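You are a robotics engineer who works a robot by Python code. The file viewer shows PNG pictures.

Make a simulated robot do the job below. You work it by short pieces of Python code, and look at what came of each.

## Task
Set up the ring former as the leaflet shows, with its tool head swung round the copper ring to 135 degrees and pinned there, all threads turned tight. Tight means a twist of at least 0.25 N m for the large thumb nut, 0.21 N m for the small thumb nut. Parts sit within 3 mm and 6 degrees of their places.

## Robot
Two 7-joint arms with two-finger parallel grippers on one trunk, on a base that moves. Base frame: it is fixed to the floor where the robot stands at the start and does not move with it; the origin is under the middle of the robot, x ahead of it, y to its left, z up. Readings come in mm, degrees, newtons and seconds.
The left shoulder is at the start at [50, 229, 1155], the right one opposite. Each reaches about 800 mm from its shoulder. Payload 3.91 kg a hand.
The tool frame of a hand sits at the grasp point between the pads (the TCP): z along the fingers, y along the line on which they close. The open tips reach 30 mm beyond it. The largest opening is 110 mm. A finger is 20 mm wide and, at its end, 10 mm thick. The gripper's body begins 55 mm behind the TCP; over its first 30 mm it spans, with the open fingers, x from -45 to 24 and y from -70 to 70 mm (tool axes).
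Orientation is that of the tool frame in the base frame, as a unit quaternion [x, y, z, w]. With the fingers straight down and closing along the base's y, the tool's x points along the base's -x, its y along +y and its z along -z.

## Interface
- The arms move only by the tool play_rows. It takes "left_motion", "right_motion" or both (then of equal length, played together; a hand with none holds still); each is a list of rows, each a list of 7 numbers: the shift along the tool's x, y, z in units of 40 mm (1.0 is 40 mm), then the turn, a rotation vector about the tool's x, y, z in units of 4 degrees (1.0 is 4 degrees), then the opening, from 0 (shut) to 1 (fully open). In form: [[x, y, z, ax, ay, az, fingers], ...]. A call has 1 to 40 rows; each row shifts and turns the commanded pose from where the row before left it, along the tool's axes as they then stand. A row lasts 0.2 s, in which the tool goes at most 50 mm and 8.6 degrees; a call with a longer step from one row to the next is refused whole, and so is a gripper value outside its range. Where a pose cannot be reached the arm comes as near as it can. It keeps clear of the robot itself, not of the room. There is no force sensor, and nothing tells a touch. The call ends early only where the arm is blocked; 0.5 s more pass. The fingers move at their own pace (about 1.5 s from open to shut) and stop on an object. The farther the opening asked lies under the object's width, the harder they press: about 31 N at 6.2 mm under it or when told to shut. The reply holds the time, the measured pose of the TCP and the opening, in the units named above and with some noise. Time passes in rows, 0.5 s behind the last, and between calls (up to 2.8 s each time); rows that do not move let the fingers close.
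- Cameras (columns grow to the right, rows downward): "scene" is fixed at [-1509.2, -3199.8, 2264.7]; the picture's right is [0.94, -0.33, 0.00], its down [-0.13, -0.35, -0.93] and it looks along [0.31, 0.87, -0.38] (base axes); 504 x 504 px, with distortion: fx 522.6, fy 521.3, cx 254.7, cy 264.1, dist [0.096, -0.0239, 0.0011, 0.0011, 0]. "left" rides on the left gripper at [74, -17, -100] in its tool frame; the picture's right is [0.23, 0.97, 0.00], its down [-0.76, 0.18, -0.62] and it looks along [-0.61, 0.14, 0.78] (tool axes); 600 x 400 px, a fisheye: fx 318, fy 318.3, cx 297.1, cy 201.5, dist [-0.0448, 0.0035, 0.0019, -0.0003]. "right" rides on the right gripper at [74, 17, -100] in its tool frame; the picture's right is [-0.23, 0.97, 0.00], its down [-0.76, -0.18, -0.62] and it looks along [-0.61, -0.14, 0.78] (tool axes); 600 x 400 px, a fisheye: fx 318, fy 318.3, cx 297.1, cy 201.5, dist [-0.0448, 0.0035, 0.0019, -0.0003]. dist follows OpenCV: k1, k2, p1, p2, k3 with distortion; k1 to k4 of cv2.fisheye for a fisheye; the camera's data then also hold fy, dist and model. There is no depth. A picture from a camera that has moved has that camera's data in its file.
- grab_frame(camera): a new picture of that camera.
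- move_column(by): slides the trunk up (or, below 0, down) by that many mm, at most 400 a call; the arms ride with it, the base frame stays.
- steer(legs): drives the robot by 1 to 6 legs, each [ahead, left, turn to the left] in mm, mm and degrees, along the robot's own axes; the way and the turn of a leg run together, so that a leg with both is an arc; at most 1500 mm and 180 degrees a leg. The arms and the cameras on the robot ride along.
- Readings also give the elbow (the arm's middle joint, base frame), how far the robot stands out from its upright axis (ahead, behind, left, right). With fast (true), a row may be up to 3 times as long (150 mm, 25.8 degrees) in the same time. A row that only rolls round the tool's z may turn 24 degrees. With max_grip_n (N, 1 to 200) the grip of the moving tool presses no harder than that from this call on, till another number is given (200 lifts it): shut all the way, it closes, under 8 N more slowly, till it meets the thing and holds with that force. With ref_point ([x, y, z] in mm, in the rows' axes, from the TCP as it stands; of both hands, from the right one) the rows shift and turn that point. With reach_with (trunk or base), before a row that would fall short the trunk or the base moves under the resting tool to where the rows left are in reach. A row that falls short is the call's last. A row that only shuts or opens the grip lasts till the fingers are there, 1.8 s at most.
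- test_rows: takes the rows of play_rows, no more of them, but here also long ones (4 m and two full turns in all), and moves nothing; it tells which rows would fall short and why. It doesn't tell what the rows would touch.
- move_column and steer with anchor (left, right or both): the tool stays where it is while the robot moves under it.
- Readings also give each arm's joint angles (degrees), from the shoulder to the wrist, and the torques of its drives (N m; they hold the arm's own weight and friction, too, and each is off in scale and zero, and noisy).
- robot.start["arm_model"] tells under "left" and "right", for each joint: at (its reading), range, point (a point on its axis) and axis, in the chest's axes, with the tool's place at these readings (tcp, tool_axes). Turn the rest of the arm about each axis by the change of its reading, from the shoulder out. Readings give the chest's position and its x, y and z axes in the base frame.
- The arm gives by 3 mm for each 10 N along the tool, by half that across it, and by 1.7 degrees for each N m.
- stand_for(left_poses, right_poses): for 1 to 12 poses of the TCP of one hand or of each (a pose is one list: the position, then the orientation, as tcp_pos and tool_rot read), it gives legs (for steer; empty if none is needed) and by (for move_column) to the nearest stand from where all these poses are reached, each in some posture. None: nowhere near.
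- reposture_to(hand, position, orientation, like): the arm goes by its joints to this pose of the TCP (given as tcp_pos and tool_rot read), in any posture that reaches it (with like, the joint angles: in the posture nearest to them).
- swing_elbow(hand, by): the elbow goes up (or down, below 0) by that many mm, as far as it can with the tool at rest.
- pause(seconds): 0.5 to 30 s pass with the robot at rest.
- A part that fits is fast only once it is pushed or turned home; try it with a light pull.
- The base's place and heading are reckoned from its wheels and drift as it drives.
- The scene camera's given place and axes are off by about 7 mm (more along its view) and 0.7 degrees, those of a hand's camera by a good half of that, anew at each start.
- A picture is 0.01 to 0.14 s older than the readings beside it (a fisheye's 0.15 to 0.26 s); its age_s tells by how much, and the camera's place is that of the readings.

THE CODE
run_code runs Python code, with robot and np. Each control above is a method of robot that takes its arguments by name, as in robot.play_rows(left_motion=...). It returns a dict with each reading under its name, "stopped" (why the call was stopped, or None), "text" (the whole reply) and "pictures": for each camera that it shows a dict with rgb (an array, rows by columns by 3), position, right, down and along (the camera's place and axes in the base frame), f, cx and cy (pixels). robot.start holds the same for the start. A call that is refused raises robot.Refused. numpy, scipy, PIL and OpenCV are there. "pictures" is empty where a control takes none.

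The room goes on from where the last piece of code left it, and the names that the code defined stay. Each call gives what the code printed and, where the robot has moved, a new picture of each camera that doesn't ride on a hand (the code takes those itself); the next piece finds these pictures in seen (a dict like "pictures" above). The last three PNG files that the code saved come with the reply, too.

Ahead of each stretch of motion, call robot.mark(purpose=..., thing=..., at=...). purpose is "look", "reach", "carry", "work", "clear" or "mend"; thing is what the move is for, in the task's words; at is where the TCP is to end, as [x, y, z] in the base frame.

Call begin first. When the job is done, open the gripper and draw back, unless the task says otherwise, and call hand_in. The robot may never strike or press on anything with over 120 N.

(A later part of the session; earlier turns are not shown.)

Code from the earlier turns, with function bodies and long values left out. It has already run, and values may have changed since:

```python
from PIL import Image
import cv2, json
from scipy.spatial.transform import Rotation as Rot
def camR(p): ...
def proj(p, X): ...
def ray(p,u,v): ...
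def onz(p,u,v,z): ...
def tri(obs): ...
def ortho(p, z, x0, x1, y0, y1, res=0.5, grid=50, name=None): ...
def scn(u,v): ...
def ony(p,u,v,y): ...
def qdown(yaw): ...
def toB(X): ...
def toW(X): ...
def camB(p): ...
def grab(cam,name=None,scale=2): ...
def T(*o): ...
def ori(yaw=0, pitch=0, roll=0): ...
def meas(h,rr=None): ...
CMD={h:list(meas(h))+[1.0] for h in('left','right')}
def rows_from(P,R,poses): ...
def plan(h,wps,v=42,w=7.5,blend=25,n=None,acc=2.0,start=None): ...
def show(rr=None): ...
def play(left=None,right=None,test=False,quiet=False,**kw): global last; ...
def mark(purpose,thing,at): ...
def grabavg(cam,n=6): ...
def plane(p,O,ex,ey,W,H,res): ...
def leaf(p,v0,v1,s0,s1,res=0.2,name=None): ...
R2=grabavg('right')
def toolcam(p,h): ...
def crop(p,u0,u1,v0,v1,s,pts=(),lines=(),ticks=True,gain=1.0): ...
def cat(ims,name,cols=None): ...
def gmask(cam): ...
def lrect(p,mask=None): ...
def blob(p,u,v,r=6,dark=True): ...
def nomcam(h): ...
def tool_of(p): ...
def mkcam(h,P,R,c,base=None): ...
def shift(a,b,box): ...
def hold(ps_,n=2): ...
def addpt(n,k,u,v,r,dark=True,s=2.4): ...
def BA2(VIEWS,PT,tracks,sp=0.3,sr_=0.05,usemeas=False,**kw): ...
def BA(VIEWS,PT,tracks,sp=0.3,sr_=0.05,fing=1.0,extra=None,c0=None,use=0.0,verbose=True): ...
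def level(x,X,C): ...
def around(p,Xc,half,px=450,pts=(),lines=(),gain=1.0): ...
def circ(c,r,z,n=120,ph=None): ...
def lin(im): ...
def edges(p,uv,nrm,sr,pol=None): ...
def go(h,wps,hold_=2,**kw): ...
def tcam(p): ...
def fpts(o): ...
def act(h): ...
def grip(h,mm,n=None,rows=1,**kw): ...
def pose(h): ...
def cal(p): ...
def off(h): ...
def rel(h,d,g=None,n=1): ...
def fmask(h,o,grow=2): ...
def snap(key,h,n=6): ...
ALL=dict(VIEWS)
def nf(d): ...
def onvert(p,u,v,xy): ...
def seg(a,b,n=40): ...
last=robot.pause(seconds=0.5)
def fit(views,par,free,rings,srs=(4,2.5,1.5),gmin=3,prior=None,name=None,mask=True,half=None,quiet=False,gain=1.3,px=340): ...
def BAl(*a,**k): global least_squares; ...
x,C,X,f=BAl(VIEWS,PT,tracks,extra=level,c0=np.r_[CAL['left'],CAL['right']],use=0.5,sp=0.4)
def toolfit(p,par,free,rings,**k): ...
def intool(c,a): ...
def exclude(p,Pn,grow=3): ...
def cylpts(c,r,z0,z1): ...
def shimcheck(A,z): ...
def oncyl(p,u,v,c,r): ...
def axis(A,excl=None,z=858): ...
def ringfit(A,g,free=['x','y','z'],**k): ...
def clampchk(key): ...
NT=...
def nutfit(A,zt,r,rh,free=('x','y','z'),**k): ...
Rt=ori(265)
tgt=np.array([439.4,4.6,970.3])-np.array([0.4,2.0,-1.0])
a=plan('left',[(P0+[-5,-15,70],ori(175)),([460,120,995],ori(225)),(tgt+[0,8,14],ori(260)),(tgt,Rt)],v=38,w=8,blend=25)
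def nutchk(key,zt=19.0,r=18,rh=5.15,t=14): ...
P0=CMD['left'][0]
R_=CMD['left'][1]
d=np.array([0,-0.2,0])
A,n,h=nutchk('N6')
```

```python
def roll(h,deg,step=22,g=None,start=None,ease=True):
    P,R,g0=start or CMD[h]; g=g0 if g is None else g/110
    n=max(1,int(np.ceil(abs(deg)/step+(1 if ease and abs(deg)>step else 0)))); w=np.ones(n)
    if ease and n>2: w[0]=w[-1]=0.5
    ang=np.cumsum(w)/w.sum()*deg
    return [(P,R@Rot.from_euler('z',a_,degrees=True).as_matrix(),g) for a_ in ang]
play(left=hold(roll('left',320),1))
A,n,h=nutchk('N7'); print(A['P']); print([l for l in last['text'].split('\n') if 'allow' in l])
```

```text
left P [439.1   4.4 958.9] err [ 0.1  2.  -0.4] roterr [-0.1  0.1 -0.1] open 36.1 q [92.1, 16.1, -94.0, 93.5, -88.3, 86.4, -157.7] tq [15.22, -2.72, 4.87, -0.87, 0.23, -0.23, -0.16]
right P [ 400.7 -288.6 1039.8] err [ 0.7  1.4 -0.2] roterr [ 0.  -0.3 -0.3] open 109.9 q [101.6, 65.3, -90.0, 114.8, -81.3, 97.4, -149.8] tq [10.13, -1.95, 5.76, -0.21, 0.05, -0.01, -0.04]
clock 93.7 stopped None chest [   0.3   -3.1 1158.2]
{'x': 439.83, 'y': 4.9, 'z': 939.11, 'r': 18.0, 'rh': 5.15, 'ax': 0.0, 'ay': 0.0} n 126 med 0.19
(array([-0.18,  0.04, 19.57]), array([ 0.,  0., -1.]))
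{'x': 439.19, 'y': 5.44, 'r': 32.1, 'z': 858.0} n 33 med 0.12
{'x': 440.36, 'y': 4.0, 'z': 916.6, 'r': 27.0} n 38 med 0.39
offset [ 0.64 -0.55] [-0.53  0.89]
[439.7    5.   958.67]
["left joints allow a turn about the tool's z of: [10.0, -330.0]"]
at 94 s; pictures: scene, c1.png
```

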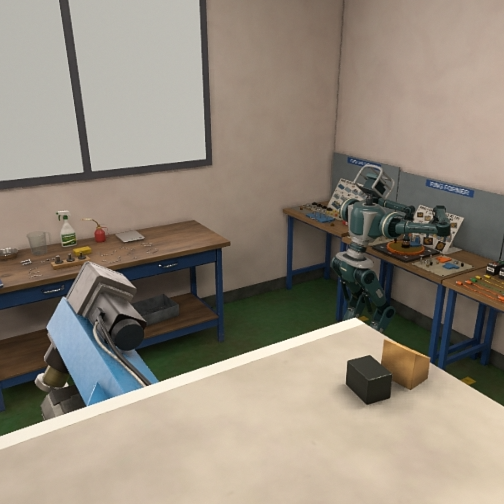

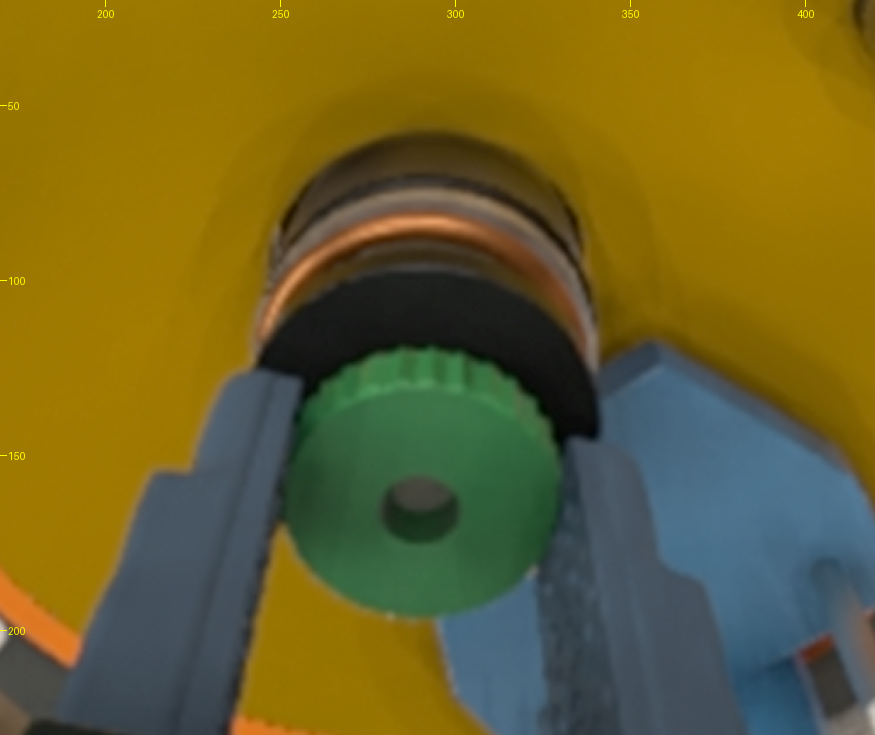

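```python
def tipdepth(A,n,rt=4.05,guess=6):
    q=dict(x=n['x'],y=n['y'],z=n['z']-guess,r=rt)
    def sel(ph,p):
        dc=p['position'][:2]-[n['x'],n['y']]; dc/=np.linalg.norm(dc)
        return np.cos(ph)*dc[0]+np.sin(ph)*dc[1]<-0.75
    t=fit([A],q,['z'],[dict(r='r',z='z',sel=sel,pol=[-1,-0.7,-1])],gmin=1,srs=(3,2),quiet=True); return n['z']-t['z']
for k_ in('N6','N7'):
    A=cal(ALL[k_]); n=nutfit(A,19.5,18,5.15,('x','y'),quiet=True); print(k_,tipdepth(A,n,guess=7))
def screw_rows(h,deg,dz,start=None):
    P,R,g=start or CMD[h]; n=int(np.ceil((abs(deg)-16)/23)); s=np.sign(deg)
    steps=[8*s]+[(deg-16*s)/n]*n+[8*s]; out=[]; a=0
    for i,st in enumerate(steps):
        a+=st; z=dz*(0.5 if i<len(steps)-1 else 1)
        out.append((P+[0,0,z],R@Rot.from_euler('z',a,degrees=True).as_matrix(),g))
    return out
def ratchet(h,back,fwd,opn,dz,shift_=(0,0,0)):
    P,R,g=CMD[h]; a=[(P,R,opn/110)]
    b=screw_rows(h,-back,0,start=(P+shift_,R,opn/110)); a+=b; P,R,_=a[-1]
    a+=[(P,R,opn/110),(P,R,0.0)]
    a+=screw_rows(h,fwd,-dz,start=(P,R,0.0))
    return hold(a,1)
a=ratchet('left',325,325,46,1.4); print(len(a))
play(left=a)
A,n,h=nutchk('N8'); print(A['P'],tipdepth(A,n,guess=5))
```

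```text
(array([-0.07,  0.03, 19.5 ]), array([ 0., -0., -1.]))
N6 7.481586594540545
(array([-0.13,  0.03, 19.5 ]), array([ 0.,  0., -1.]))
N7 6.331203609901536
36
left P [439.8   5.5 956.6] err [ 0.8  3.1 -1.3] roterr [ 0.2 -0.1  0.2] open 36.0 q [92.4, 15.9, -94.3, 93.3, -88.1, 86.4, -157.6] tq [16.13, -2.13, 5.17, -0.42, 0.39, -0.08, -0.19]
right P [ 400.9 -288.8 1039.7] err [ 0.9  1.2 -0.3] roterr [ 0.  -0.3 -0.3] open 109.9 q [101.9, 65.3, -89.8, 114.7, -81.0, 97.7, -149.8] tq [9.73, -1.73, 5.86, -0.31, 0.01, -0.08, -0.04]
clock 101.7 stopped None chest [  -0.2   -3.2 1154.1]
{'x': 439.74, 'y': 5.12, 'z': 937.61, 'r': 18.0, 'rh': 5.15, 'ax': 0.0, 'ay': 0.0} n 101 med 0.13
(array([ 0.14,  0.17, 19.3 ]), array([ 0.,  0., -1.]))
{'x': 438.8, 'y': 5.74, 'r': 32.1, 'z': 858.0} n 33 med 0.11
{'x': 440.19, 'y': 4.4, 'z': 916.6, 'r': 27.0} n 38 med 0.39
offset [ 0.95 -0.62] [-0.44  0.72]
[439.68   4.86 956.9 ] 5.012539102602204
at 102 s; pictures: scene, c1.png
```

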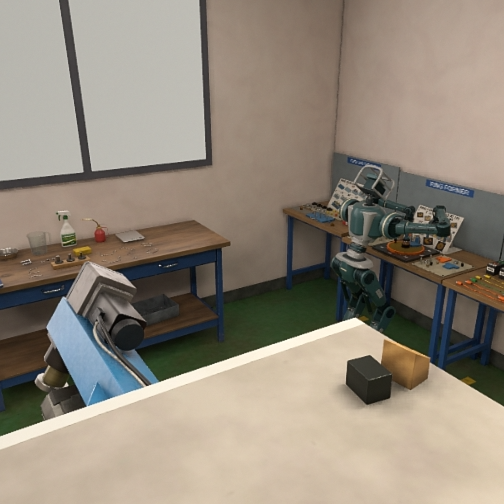

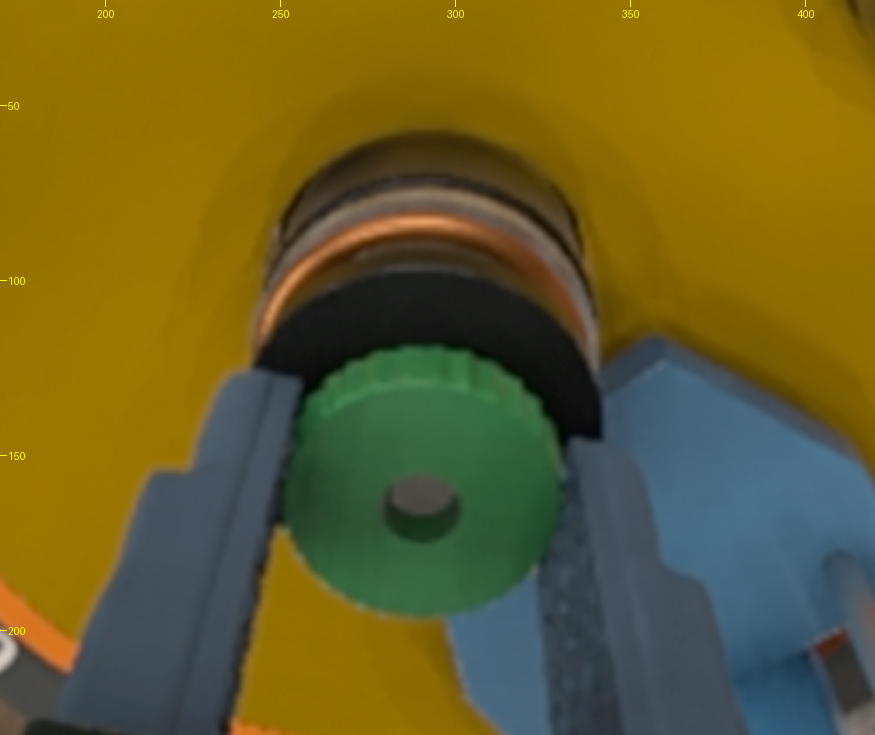

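```python
for r_ in(18,17.7): fit([A],dict(x=n['x'],y=n['y'],z=n['z'],r=r_,t=13),['t'],[dict(r='r',z='z-t',side='near',pol=[-.3,-1,-.3])],srs=(3,2))
for i in range(3):
    play(left=ratchet('left',325,325,46,1.35),quiet=True)
    A=snap(f'N9_{i}','left'); n=nutfit(A,19.4,18,5.15,('x','y','z'),quiet=True)
    print(i,'z',round(n['z'],2),'tipdepth',round(tipdepth(A,n,guess=3.7-1.35*i),2),'j7',last['left_joint angles'][6],last['left_joint torques'],'err',(meas('left')[0]-CMD['left'][0]).round(1))
    if last['stopped'] or abs(last['left_joint torques'][6]+0.12)>0.2: break
crop(A,170,420,20,230,3.5,gain=1.3).save('c1.png')
```

```text
{'x': 439.74, 'y': 5.12, 'z': 937.61, 'r': 18.0, 't': 13.11} n 32 med 0.35
{'x': 439.74, 'y': 5.12, 'z': 937.61, 'r': 17.7, 't': 13.87} n 32 med 0.43
(array([ 0.34,  0.2 , 19.81]), array([-0.,  0., -1.]))
0 z 935.97 tipdepth 3.55 j7 -157.9 [14.7, -1.81, 5.03, 0.01, 0.55, 0.16, -0.16] err [ 0.   1.5 -0. ]
(array([-0.04,  0.12, 19.7 ]), array([ 0.,  0., -1.]))
1 z 935.02 tipdepth 2.14 j7 -157.8 [14.03, -1.89, 4.54, -0.23, 0.61, 0.11, -0.21] err [ 1.6  2.3 -0.2]
(array([ 3.02, -0.42, 15.33]), array([-0.,  0., -1.]))
2 z 937.89 tipdepth 0.5 j7 -157.1 [14.56, -3.85, 4.44, -0.7, 0.36, -0.22, -0.68] err [ 1.1  2.  -0.7]
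at 126 s; pictures: scene, c1.png
```

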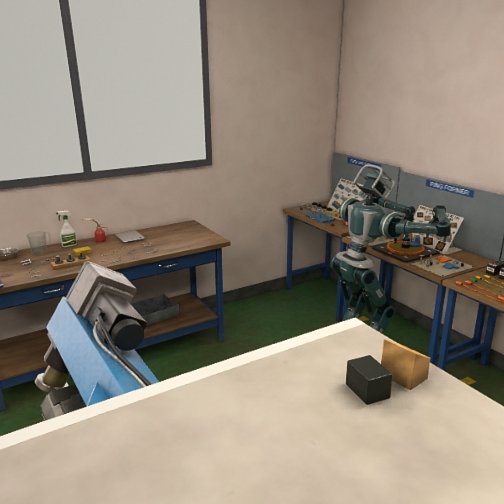

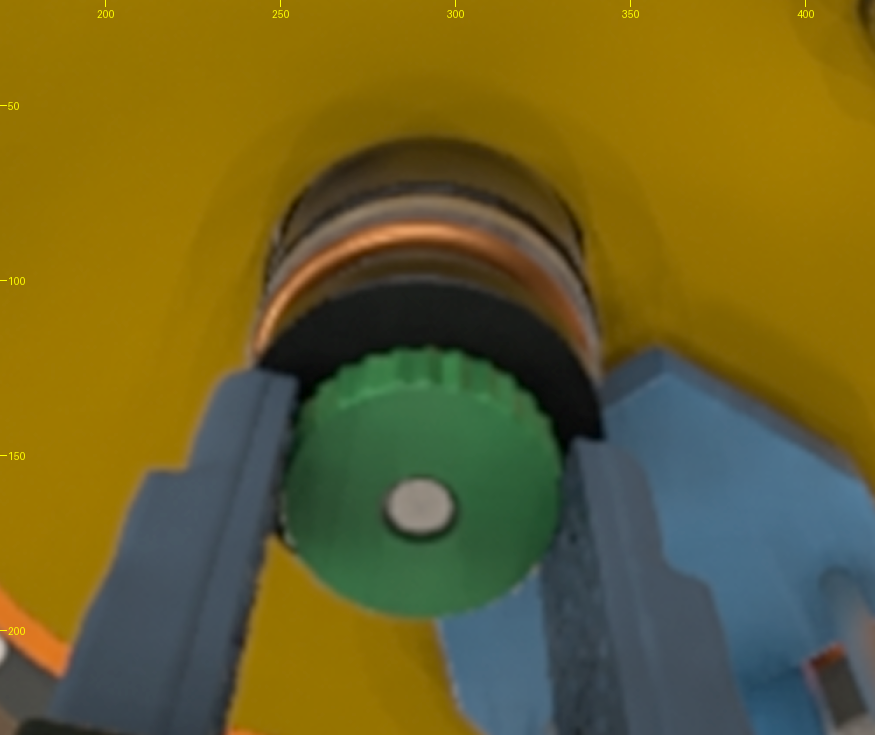

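```python
show()
B=snap('N10r','right',n=12)
n=fit([A],dict(x=439.6,y=4.8,z=A['P'][2]-19.6,r=18,rh=5.15,ax=0,ay=0),['x','y','z'],NT[:2],srs=(2,1.5)); print(intool(A,n))
t_=fit([A],dict(x=n['x'],y=n['y'],z=n['z'],r=4.05),['z','r'],[dict(r='r',z='z',pol=[-1,-1,-1])],srs=(3,2,1.5))
cat([around(B,[439.5,5,920],38,700,gain=1.6),around(B,[439.5,5,920],38,700,gain=1.6,lines=[circ((439.5,5),27,916.6),circ((439.5,5),18,916.6),circ((439.5,5),18,933.3)])],'c1.png')
cat([crop(cal(ALL[k_]),240,340,105,205,4.5,gain=1.5) for k_ in('N9_0','N9_1','N9_2')],'c2.png')
```

```text
left P [440.1   4.4 953.1] err [ 1.1  2.  -0.7] roterr [-0.  -0.3  0.4] open 37.1 q [91.9, 16.0, -94.9, 93.4, -88.7, 85.5, -157.1] tq [14.56, -3.85, 4.44, -0.7, 0.36, -0.22, -0.68]
right P [ 400.7 -288.6 1039.8] err [ 0.7  1.4 -0.2] roterr [ 0.  -0.3 -0.3] open 109.9 q [101.5, 65.4, -90.0, 114.9, -81.4, 97.3, -149.8] tq [10.01, -1.49, 5.66, -0.21, 0.02, -0.01, -0.03]
clock 125.7 stopped None chest [   1.    -2.  1158.6]
{'x': 437.93, 'y': 6.61, 'z': 937.34, 'r': 18.0, 'rh': 5.15, 'ax': 0.0, 'ay': 0.0} n 51 med 0.19
(array([ 2.69, -0.53, 15.88]), array([-0.,  0., -1.]))
{'x': 437.93, 'y': 6.61, 'z': 937.19, 'r': 3.93} n 92 med 0.1
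at 126 s; pictures: c1.png, c2.png
```

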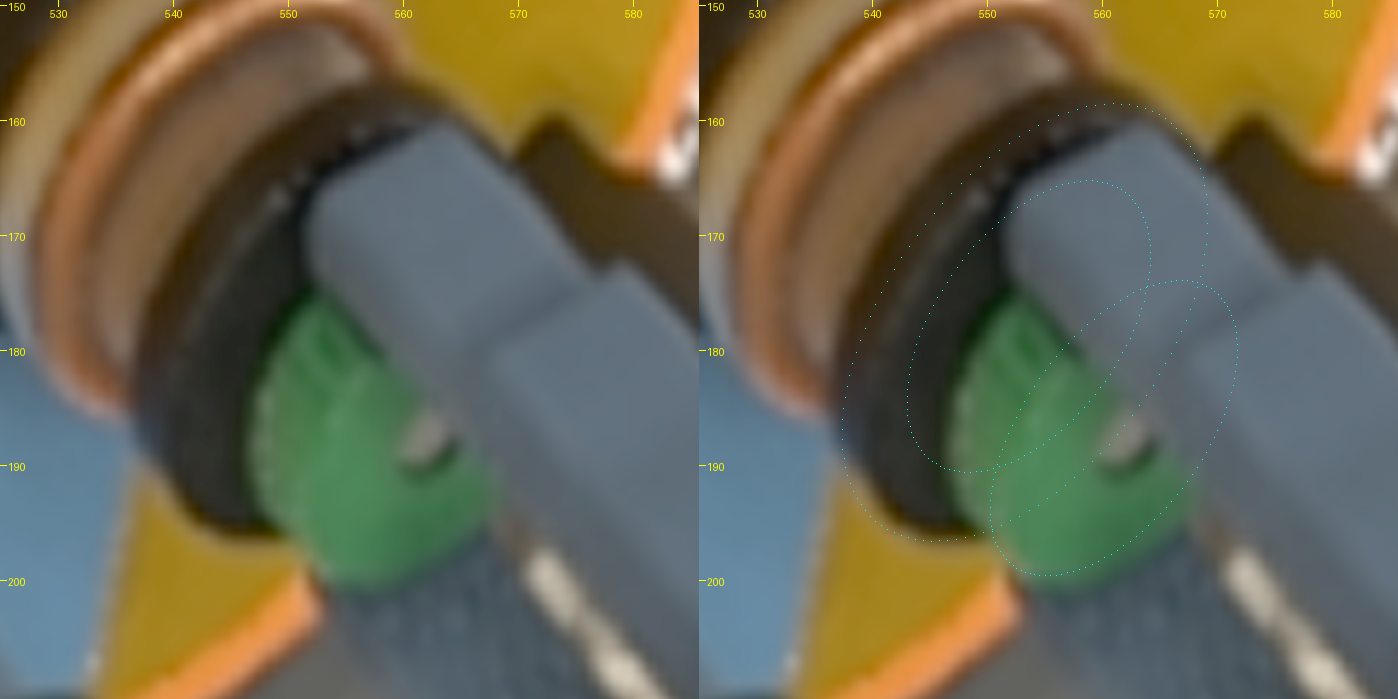

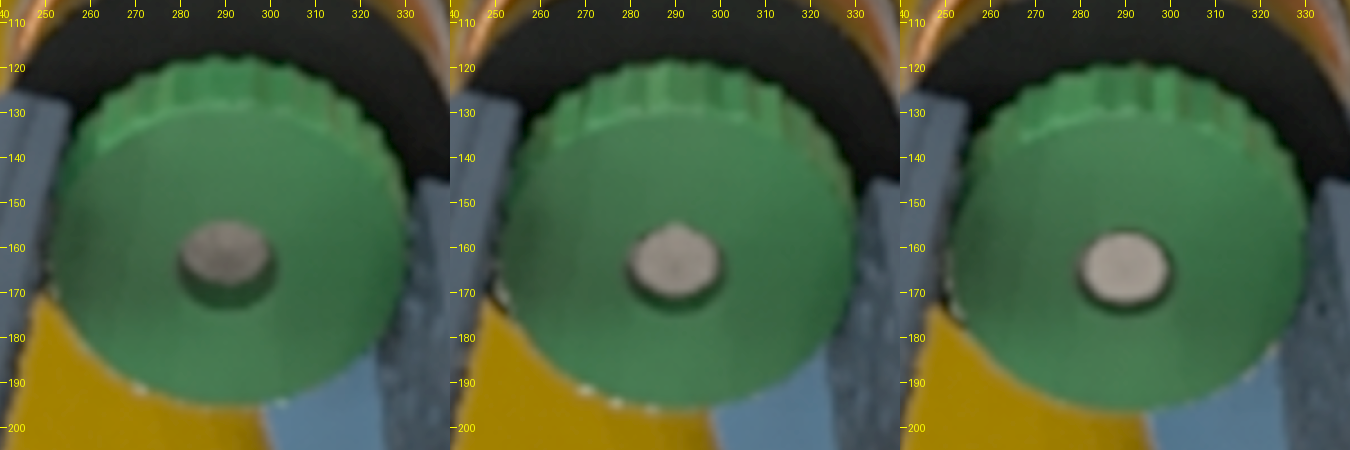

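```python
A3_=cal(ALL['N3']); n=nutfit(A3_,19.5,18.1,5.19,('x','y','z'),quiet=True)
ls=[circ((n['x'],n['y']),5.19,n['z']-t,300) for t in(0,12,14,16)]
I1=crop(A3_,274,306,146,178,20,lines=ls)
I2=around(C['R1'],[527,354,836],30,640,lines=[circ((527,354),18,z,60) for z in(828.2,843)],gain=1.3)
I3=around(C['L5'],[527,354,836],30,640,lines=[circ((527,354),18,z,60) for z in(828.2,843)],gain=1.3)
I4=around(C['L0'],[527,354,836],30,640,lines=[circ((527,354),18,z,60) for z in(828.2,843)],gain=1.3)
cat([I1,I2,I3,I4],'c1.png',2)
cat([crop(R2,270,340,120,170,1)],'c3.png')
Image.fromarray(leaf(R2,-35,-105,185,280,res=0.08)).save('c2.png')
```

```text
(array([-0.31, -0.  , 19.62]), array([-0.01, -0.  , -1.  ]))
at 126 s; pictures: c1.png, c3.png, c2.png
```

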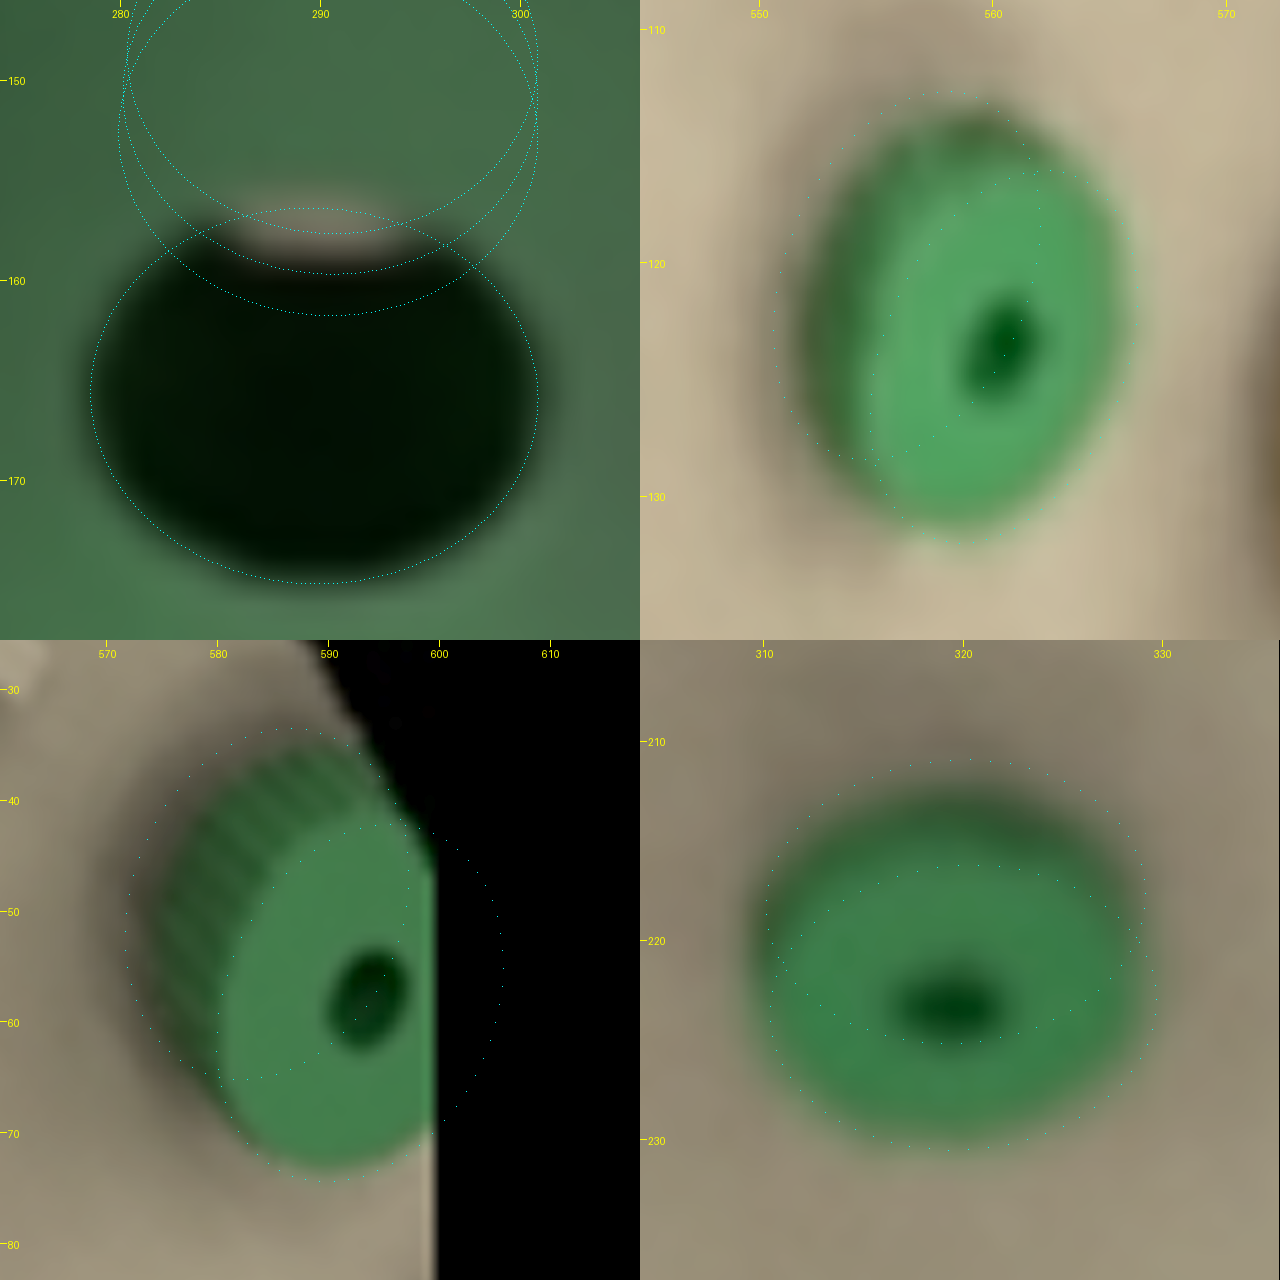

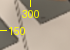

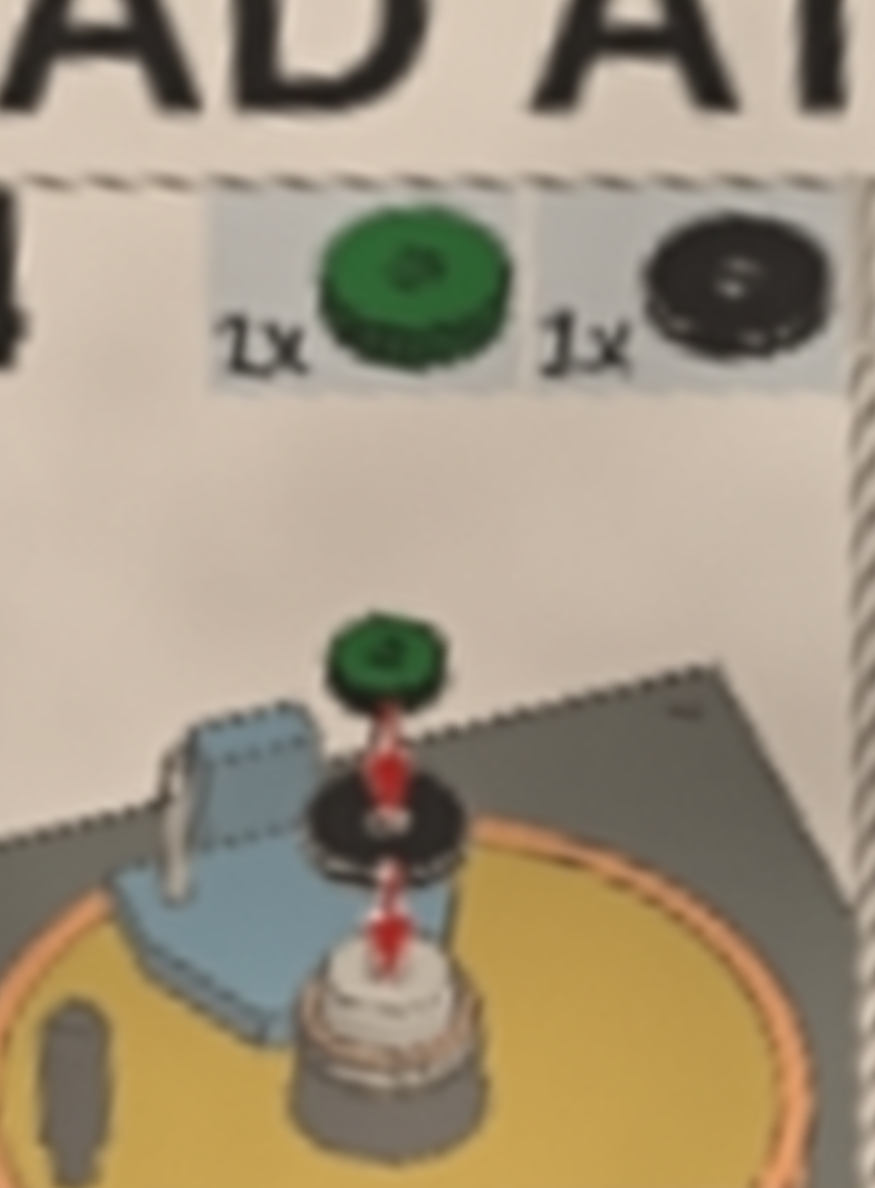

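```python
Bm=dict(B); Bm['mask']=np.ones((400,600),np.uint8); cv2.fillPoly(Bm['mask'],[np.array([(564,158),(549,166),(550,173),(562,186),(567,193),(559,202),(562,215),(600,215),(600,158)])],0)
q=fit([Bm],dict(x=439.5,y=5,zc=916.6,zb=910.2,zk=921,zt=934),['x','y','zk','zt','zb'],[dict(r=27,z='zc',side='far'),dict(r=27,z='zb',side='near',pol=[1,1,1]),dict(r=27,z='zc',side='near',sr=1.5),dict(r=18,z='zk',side='near',pol=[-.3,-1,-.3]),dict(r=18,z='zt',side='far',sr=2),dict(r=18,z='zt',side='near',sr=1.5)],gmin=1,px=640,srs=(2.5,2,1.5))
L5m=dict(C['L5']); L5m['mask']=np.ones((400,600),np.uint8); L5m['mask'][:,597:]=0; L5m['mask'][:36]=0
g=fit([L5m,C['R1'],C['L0'],cal(ALL['N1'])],dict(x=527,y=354,zk=832,zt=842.5),['x','y','zk','zt'],[dict(r=18,z='zk',side='near',pol=[1,-0.6,0.6]),dict(r=18,z='zt',side='far',sr=2),dict(r=18,z='zt',side='near',sr=1.5,pol=[-1,-1,-1]),dict(r=5.1,z='zt',pol=[1,1,1],sr=2)],gmin=1,px=640,srs=(2.5,2,1.5))
cat(q['ims']+g['ims'][:1],'c1.png')
```

```text
{'x': 439.6, 'y': 6.97, 'zc': 916.6, 'zb': 910.7, 'zk': 923.19, 'zt': 933.77} n 135 med 0.15
{'x': 527.03, 'y': 353.99, 'zk': 831.5, 'zt': 842.04} n 788 med 0.21
at 126 s; pictures: c1.png
```

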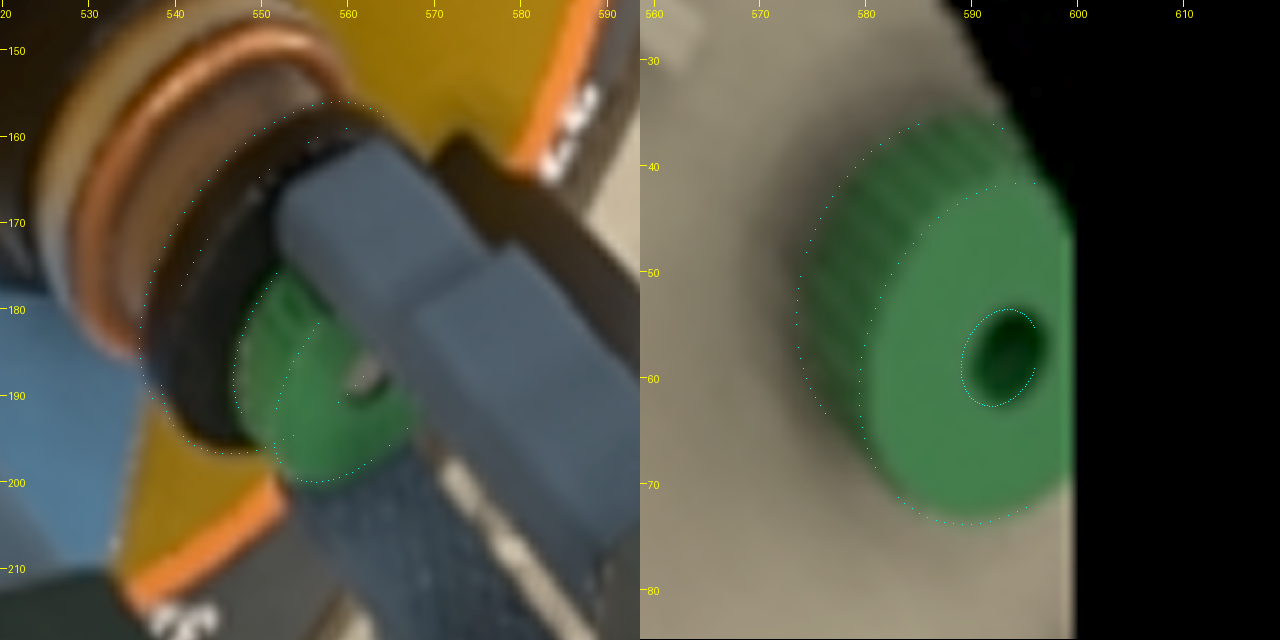

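```python
K8=cal(ALL['K8'])
q=fit([K8],dict(x=439,y=4.3,z=916.6,zt=932,rt=4.05,rh=5.5),['x','y','z','zt','rt'],[dict(r=27,z='z',side='far'),dict(r=27,z='z',side='near',sr=2),dict(r='rt',z='zt',sr=3)],gmin=1,px=450)
ims=q['ims']
for k_,g_ in(('N8',5),('N9_0',3.6),('N9_1',2.2),('N9_2',1.5)):
    A=cal(ALL[k_]); z=A['P'][2]-19.6
    far=lambda ph,p:(np.cos(ph)*(p['position'][0]-439.5)+np.sin(ph)*(p['position'][1]-5))/76<-0.5
    w=fit([A],dict(x=A['P'][0],y=A['P'][1],z=z,d=g_),['x','y','d'],[dict(r=18,z='z',side='far'),dict(r=5.15,z='z',sel=far,pol=[1,2,1],sr=2),dict(r=4.05,z='z-d',sel=far,pol=[-1,-.7,-1],sr=2)],gmin=1,srs=(2.5,2,1.5),px=450,half=9)
    ims.append(around(A,[w['x'],w['y'],z],9,450,lines=[circ((w['x'],w['y']),5.15,z),circ((w['x'],w['y']),4.05,z-w['d'])]))
cat(ims,'c1.png',3)
```

```text
{'x': 438.91, 'y': 4.26, 'z': 916.67, 'zt': 932.86, 'rt': 4.05, 'rh': 5.5} n 160 med 0.13
{'x': 439.86, 'y': 4.91, 'z': 937.3, 'd': 5.03} n 97 med 0.09
{'x': 439.93, 'y': 4.53, 'z': 936.18, 'd': 3.49} n 97 med 0.14
{'x': 440.3, 'y': 4.74, 'z': 935.12, 'd': 2.07} n 96 med 0.1
{'x': 440.2, 'y': 4.47, 'z': 933.62, 'd': 1.3} n 97 med 0.15
at 126 s; pictures: c1.png
```

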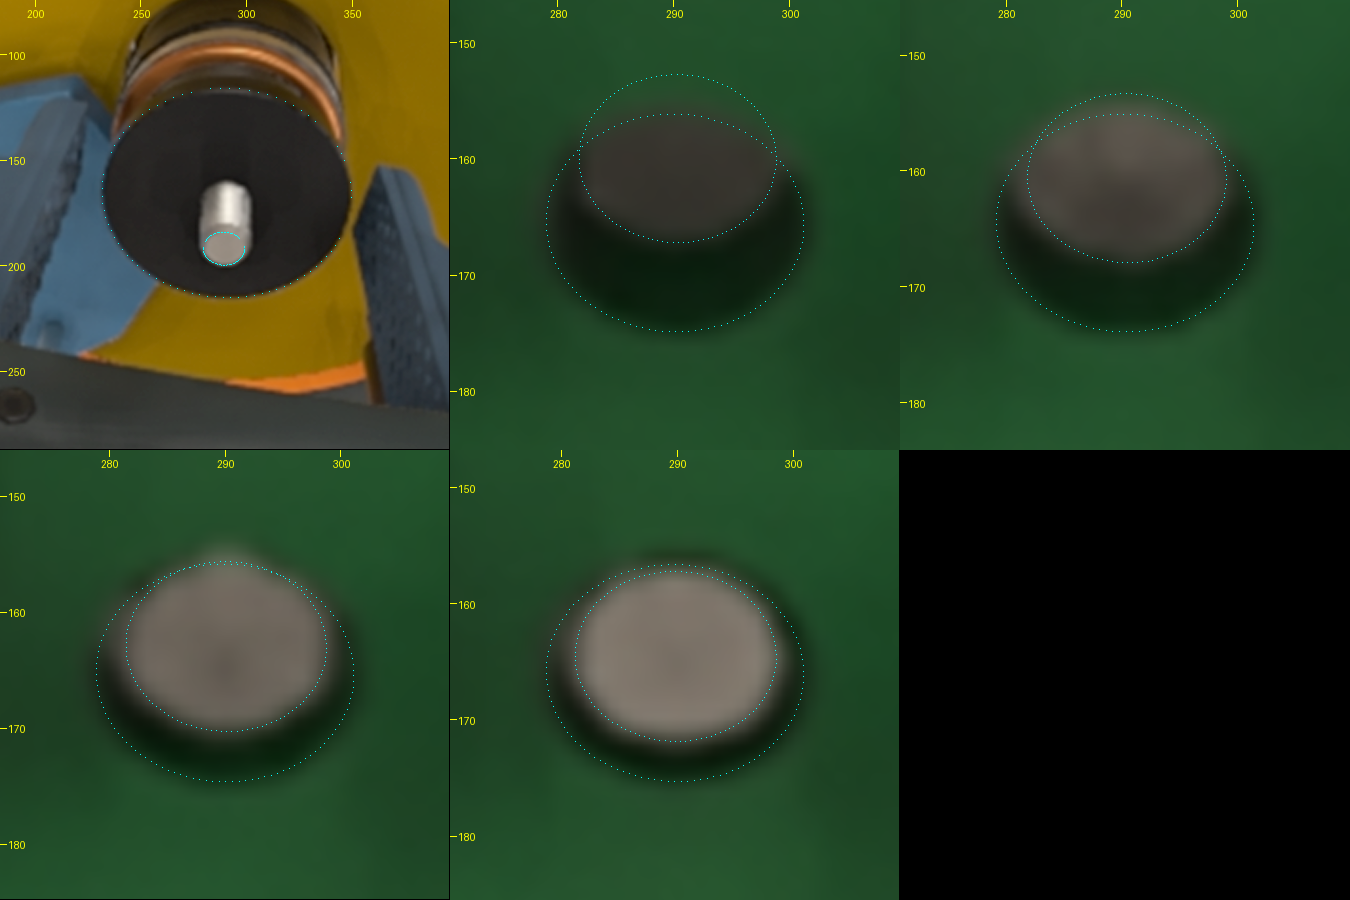

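```python
X_,e=tri([(C['A1'],941/2.4,460/2.4),(C['R1'],976/2,214/2),(C['L0'],343/2,420/2)]); print(X_,e)
X2,e=tri([(C['A1'],897/2.4,343/2.4),(C['A3'],715/2.4,480/2.4),(C['R6'],1378/2.4,397/2.4)]); print(X2,e)
hd=fit([C['A1'],C['R1'],C['L0'],C['A3']],dict(x=X_[0],y=X_[1],z=X_[2],r=10,rb=7,zb=858),['x','y','z','r','rb'],[dict(r='r',z='z',side='far',views=[0,1,2]),dict(r='rb',z='zb',side='near')],px=340,half=40)
X3,e=tri([(C['L0'],544/2,398/2),(C['R1'],1101/2,190/2),(C['L1'],693/2,13/2)]); print(X3,e)
pn=fit([C['L0'],C['R1'],C['L1'],cal(ALL['M1'])],dict(x=X3[0],y=X3[1],z=X3[2],r=10),['x','y','z','r'],[dict(r='r',z='z',side='far')],px=340,half=45)
cat(hd['ims']+pn['ims'],'c1.png',4)
cat([around(C['A1'],[443,270,855],45,600,gain=1.3),around(C['R1'],[443,270,855],45,600,gain=1.3)],'c2.png')
```

```text
[438.01 112.74 918.71] [array([ 0.2, -1.4]), array([0.7, 0.9]), array([-0. , -0.4])]
[438.23 107.52 864.37] [array([0.1, 2.5]), array([2.3, 2.6]), array([-1.7, -0.3])]
{'x': 438.3, 'y': 110.31, 'z': 923.35, 'r': 8.63, 'rb': 6.42, 'zb': 858.0} n 291 med 0.13
[441.82 269.93 883.02] [array([0.1, 0.8]), array([-0.5, -0.5]), array([ 0.4, -0.2])]
{'x': 441.72, 'y': 269.56, 'z': 886.94, 'r': 10.57} n 149 med 0.12
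at 126 s; pictures: c1.png, c2.png
```

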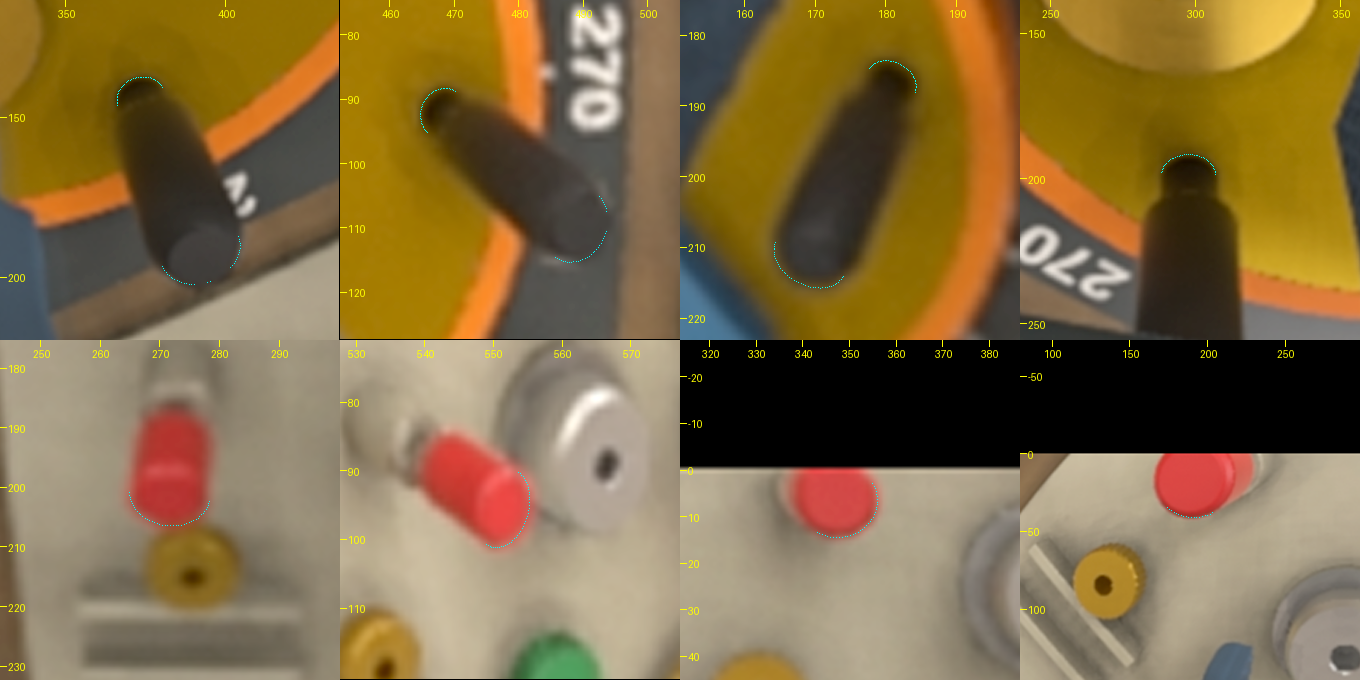

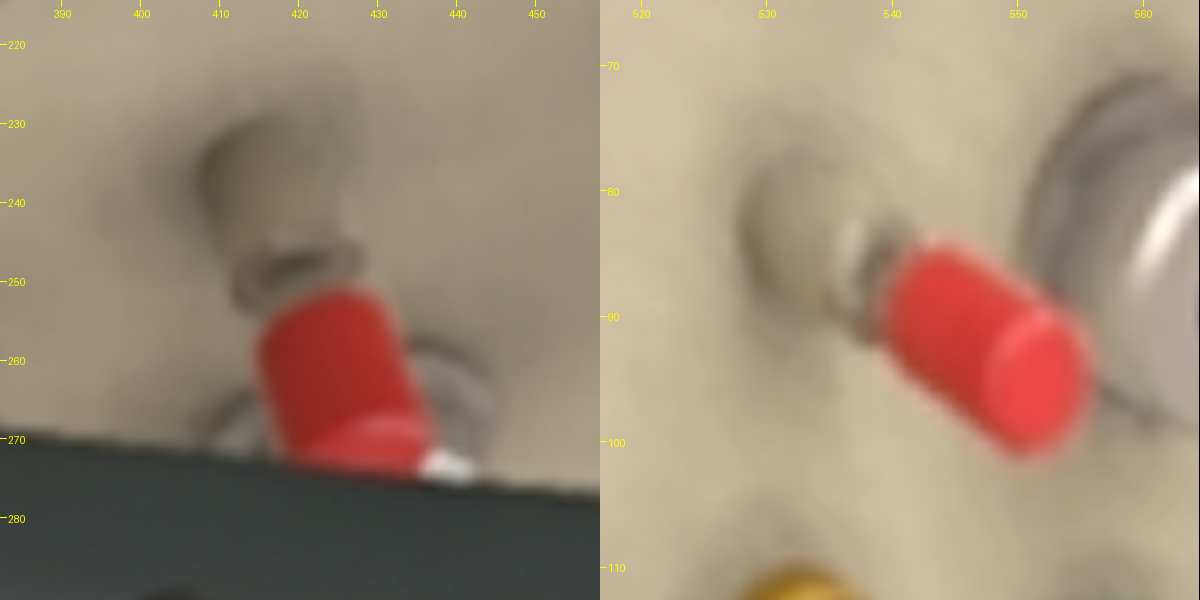

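```python
def yaw_of(R): return np.degrees(np.arctan2(-R[0,1],R[1,1]))
P0=CMD['left'][0]
mark('clear','large thumb nut',P0+[0,0,25])
grip('left',50,quiet=True)
A=snap('N11','left'); print(last['left_joint torques'])
y0=yaw_of(CMD['left'][1]); print(y0)
mark('reach','turntable handle',[438.3,110.3,915])
go('left',[(P0+[0,0,24],ori(y0+22),50),([438.3,60,980],ori(15),46),([438.3,108.3,972],ori(70),42),([438.3,108.3,962],ori(85),40)],w=8.3,blend=20)
A2=snap('H1','left'); print(A2['P'])
hd2=fit([A2],hd,['x','y','r'],[dict(r='r',z='z',side='far'),dict(r='rb',z='zb',side='near')],px=340,half=40)
cat([crop(A,200,380,70,250,3,gain=1.3),crop(A2,150,450,0,230,3,gain=1.4)],'c1.png')
```

```text
[15.97, -0.82, 4.59, -1.37, -0.1, 0.0, -0.13]
-54.999999999999964
left P [438.9 111.1 961.7] err [ 0.6  2.8 -0.3] roterr [ 0.1 -0.1  0.2] open 40.4 q [96.2, 34.2, -98.4, 104.7, -86.4, 84.0, -24.7] tq [15.27, -1.18, 4.26, -1.6, -0.05, 0.01, -0.11]
right P [ 400.7 -288.9 1039.7] err [ 0.7  1.1 -0.3] roterr [ 0.  -0.3 -0.3] open 109.9 q [101.8, 65.3, -89.8, 114.8, -81.1, 97.6, -149.8] tq [9.95, -1.78, 5.76, -0.2, 0.04, -0.01, -0.06]
clock 130.5 stopped None chest [   0.2   -3.3 1155.2]
[438.53 111.01 961.24]
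{'x': 439.18, 'y': 109.84, 'z': 923.35, 'r': 9.17, 'rb': 6.42, 'zb': 858.0} n 79 med 0.17
at 131 s; pictures: scene, c1.png
```

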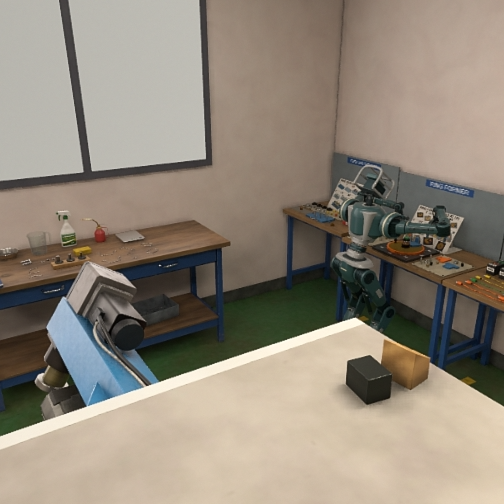

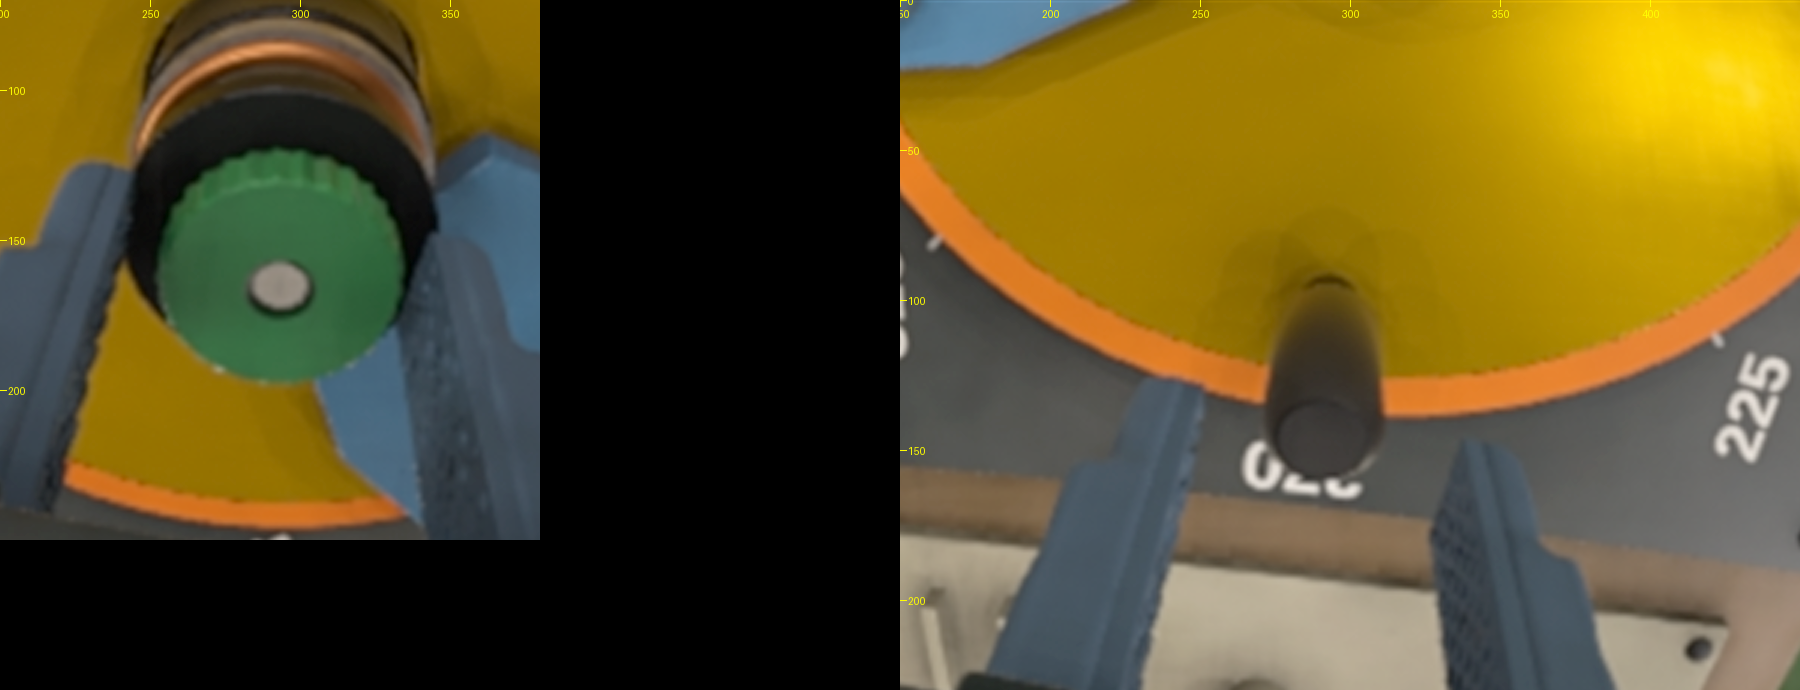

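```python
P0=CMD['left'][0]
go('left',[(P0+[0.4,-1.0,-45],None,34)],v=20,hold_=1,quiet=True)
print(pose('left')[0])
grip('left',0)
A=snap('H2','left'); print(A['P'])
AX=np.array([439.5,4.7,0])
def arc(h,axis,deg,step=7):
    P,R,g=CMD[h]; n=int(np.ceil(abs(deg)/step))+2 if abs(deg)>step else 2
    t=np.arange(1,n+1); w=np.minimum(np.minimum(t-0.5,n-t+0.5),2.5); ang=np.cumsum(w)/w.sum()*deg; out=[]
    for a_ in ang:
        Z=Rot.from_euler('z',a_,degrees=True).as_matrix(); c=np.array([axis[0],axis[1],P[2]])
        out.append((c+Z@(P-c),Z@R,g))
    return out
axc=CMD['left'][0]+np.array([1.0,-105.4,0])
a=arc('left',axc,-134.5)
t=play(left=a,test=True)
crop(A,150,450,0,250,3,gain=1.4).save('c1.png')
```

```text
[438.19 108.56 916.09]
left P [439.4 107.9 915.2] err [ 0.7  0.6 -1.8] roterr [0.  0.  0.1] open 21.6 q [94.1, 33.0, -102.8, 103.8, -89.3, 79.0, -24.4] tq [16.34, -1.1, 4.88, -1.45, -0.35, -0.14, -0.05]
right P [ 400.5 -288.8 1039.7] err [ 0.5  1.2 -0.3] roterr [ 0.  -0.3 -0.3] open 109.9 q [102.4, 65.1, -89.4, 114.4, -80.4, 98.5, -149.8] tq [10.07, -1.56, 6.11, -0.13, 0.02, -0.01, -0.07]
clock 132.9 stopped None chest [  -0.    -3.1 1149.7]
[438.84 108.3  915.5 ]
22 rows; every row is in reach
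at 133 s; pictures: scene, c1.png
```

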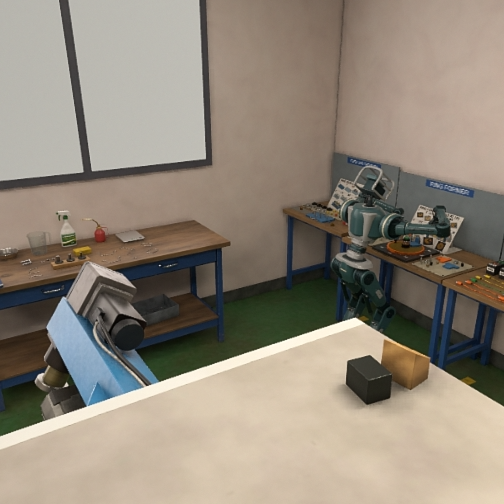

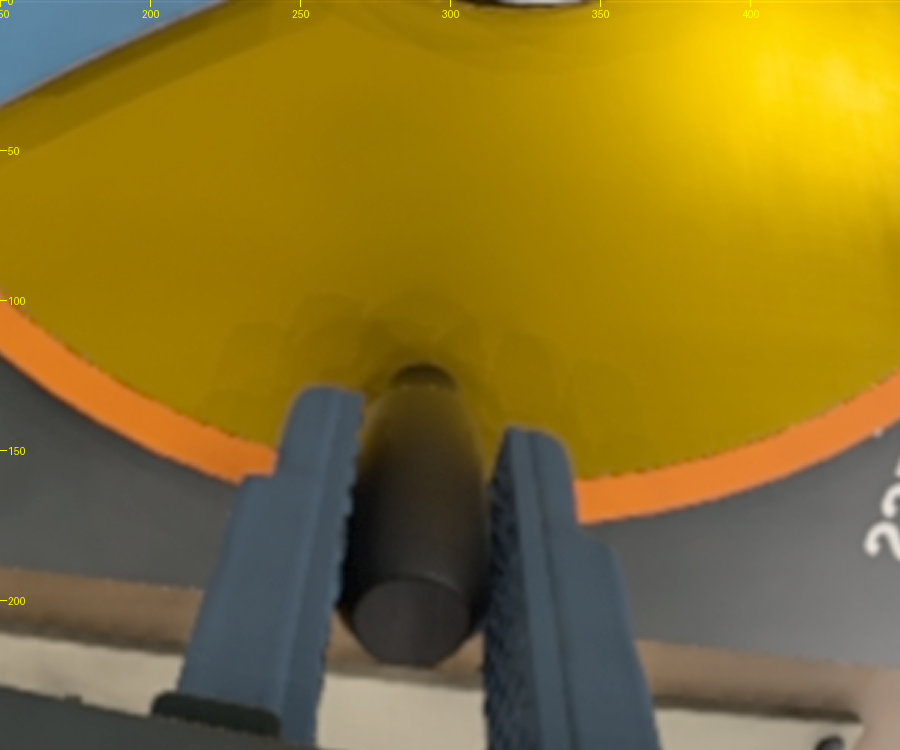

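```python
a=arc('left',[439.4,3.3],-134.5)
mark('work','turntable handle',a[-1][0])
play(left=hold(a))
A=snap('H3','left'); B=snap('H3r','right',n=10); print(A['P'])
crop(A,0,600,0,300,2.4,gain=1.2).save('c1.png'); crop(B,420,600,20,260,5,gain=1.2).save('c2.png')
```

```text
left P [518.4 -64.  916.2] err [ 4.4  5.1 -0.8] roterr [0.1 0.1 0.1] open 21.9 q [88.8, -3.1, -97.0, 58.6, -87.5, 83.6, -167.8] tq [14.86, -4.91, 3.66, 0.75, 1.17, 0.48, 0.09]
right P [ 401.1 -288.7 1039.5] err [ 1.1  1.3 -0.5] roterr [ 0.  -0.3 -0.3] open 109.9 q [102.5, 65.1, -89.4, 114.4, -80.4, 98.5, -149.8] tq [10.45, -1.83, 6.07, -0.35, 0.02, -0.03, -0.02]
clock 137.8 stopped None chest [   0.7   -2.9 1149.7]
[518.51 -63.93 915.99]
at 138 s; pictures: scene, c1.png, c2.png
```

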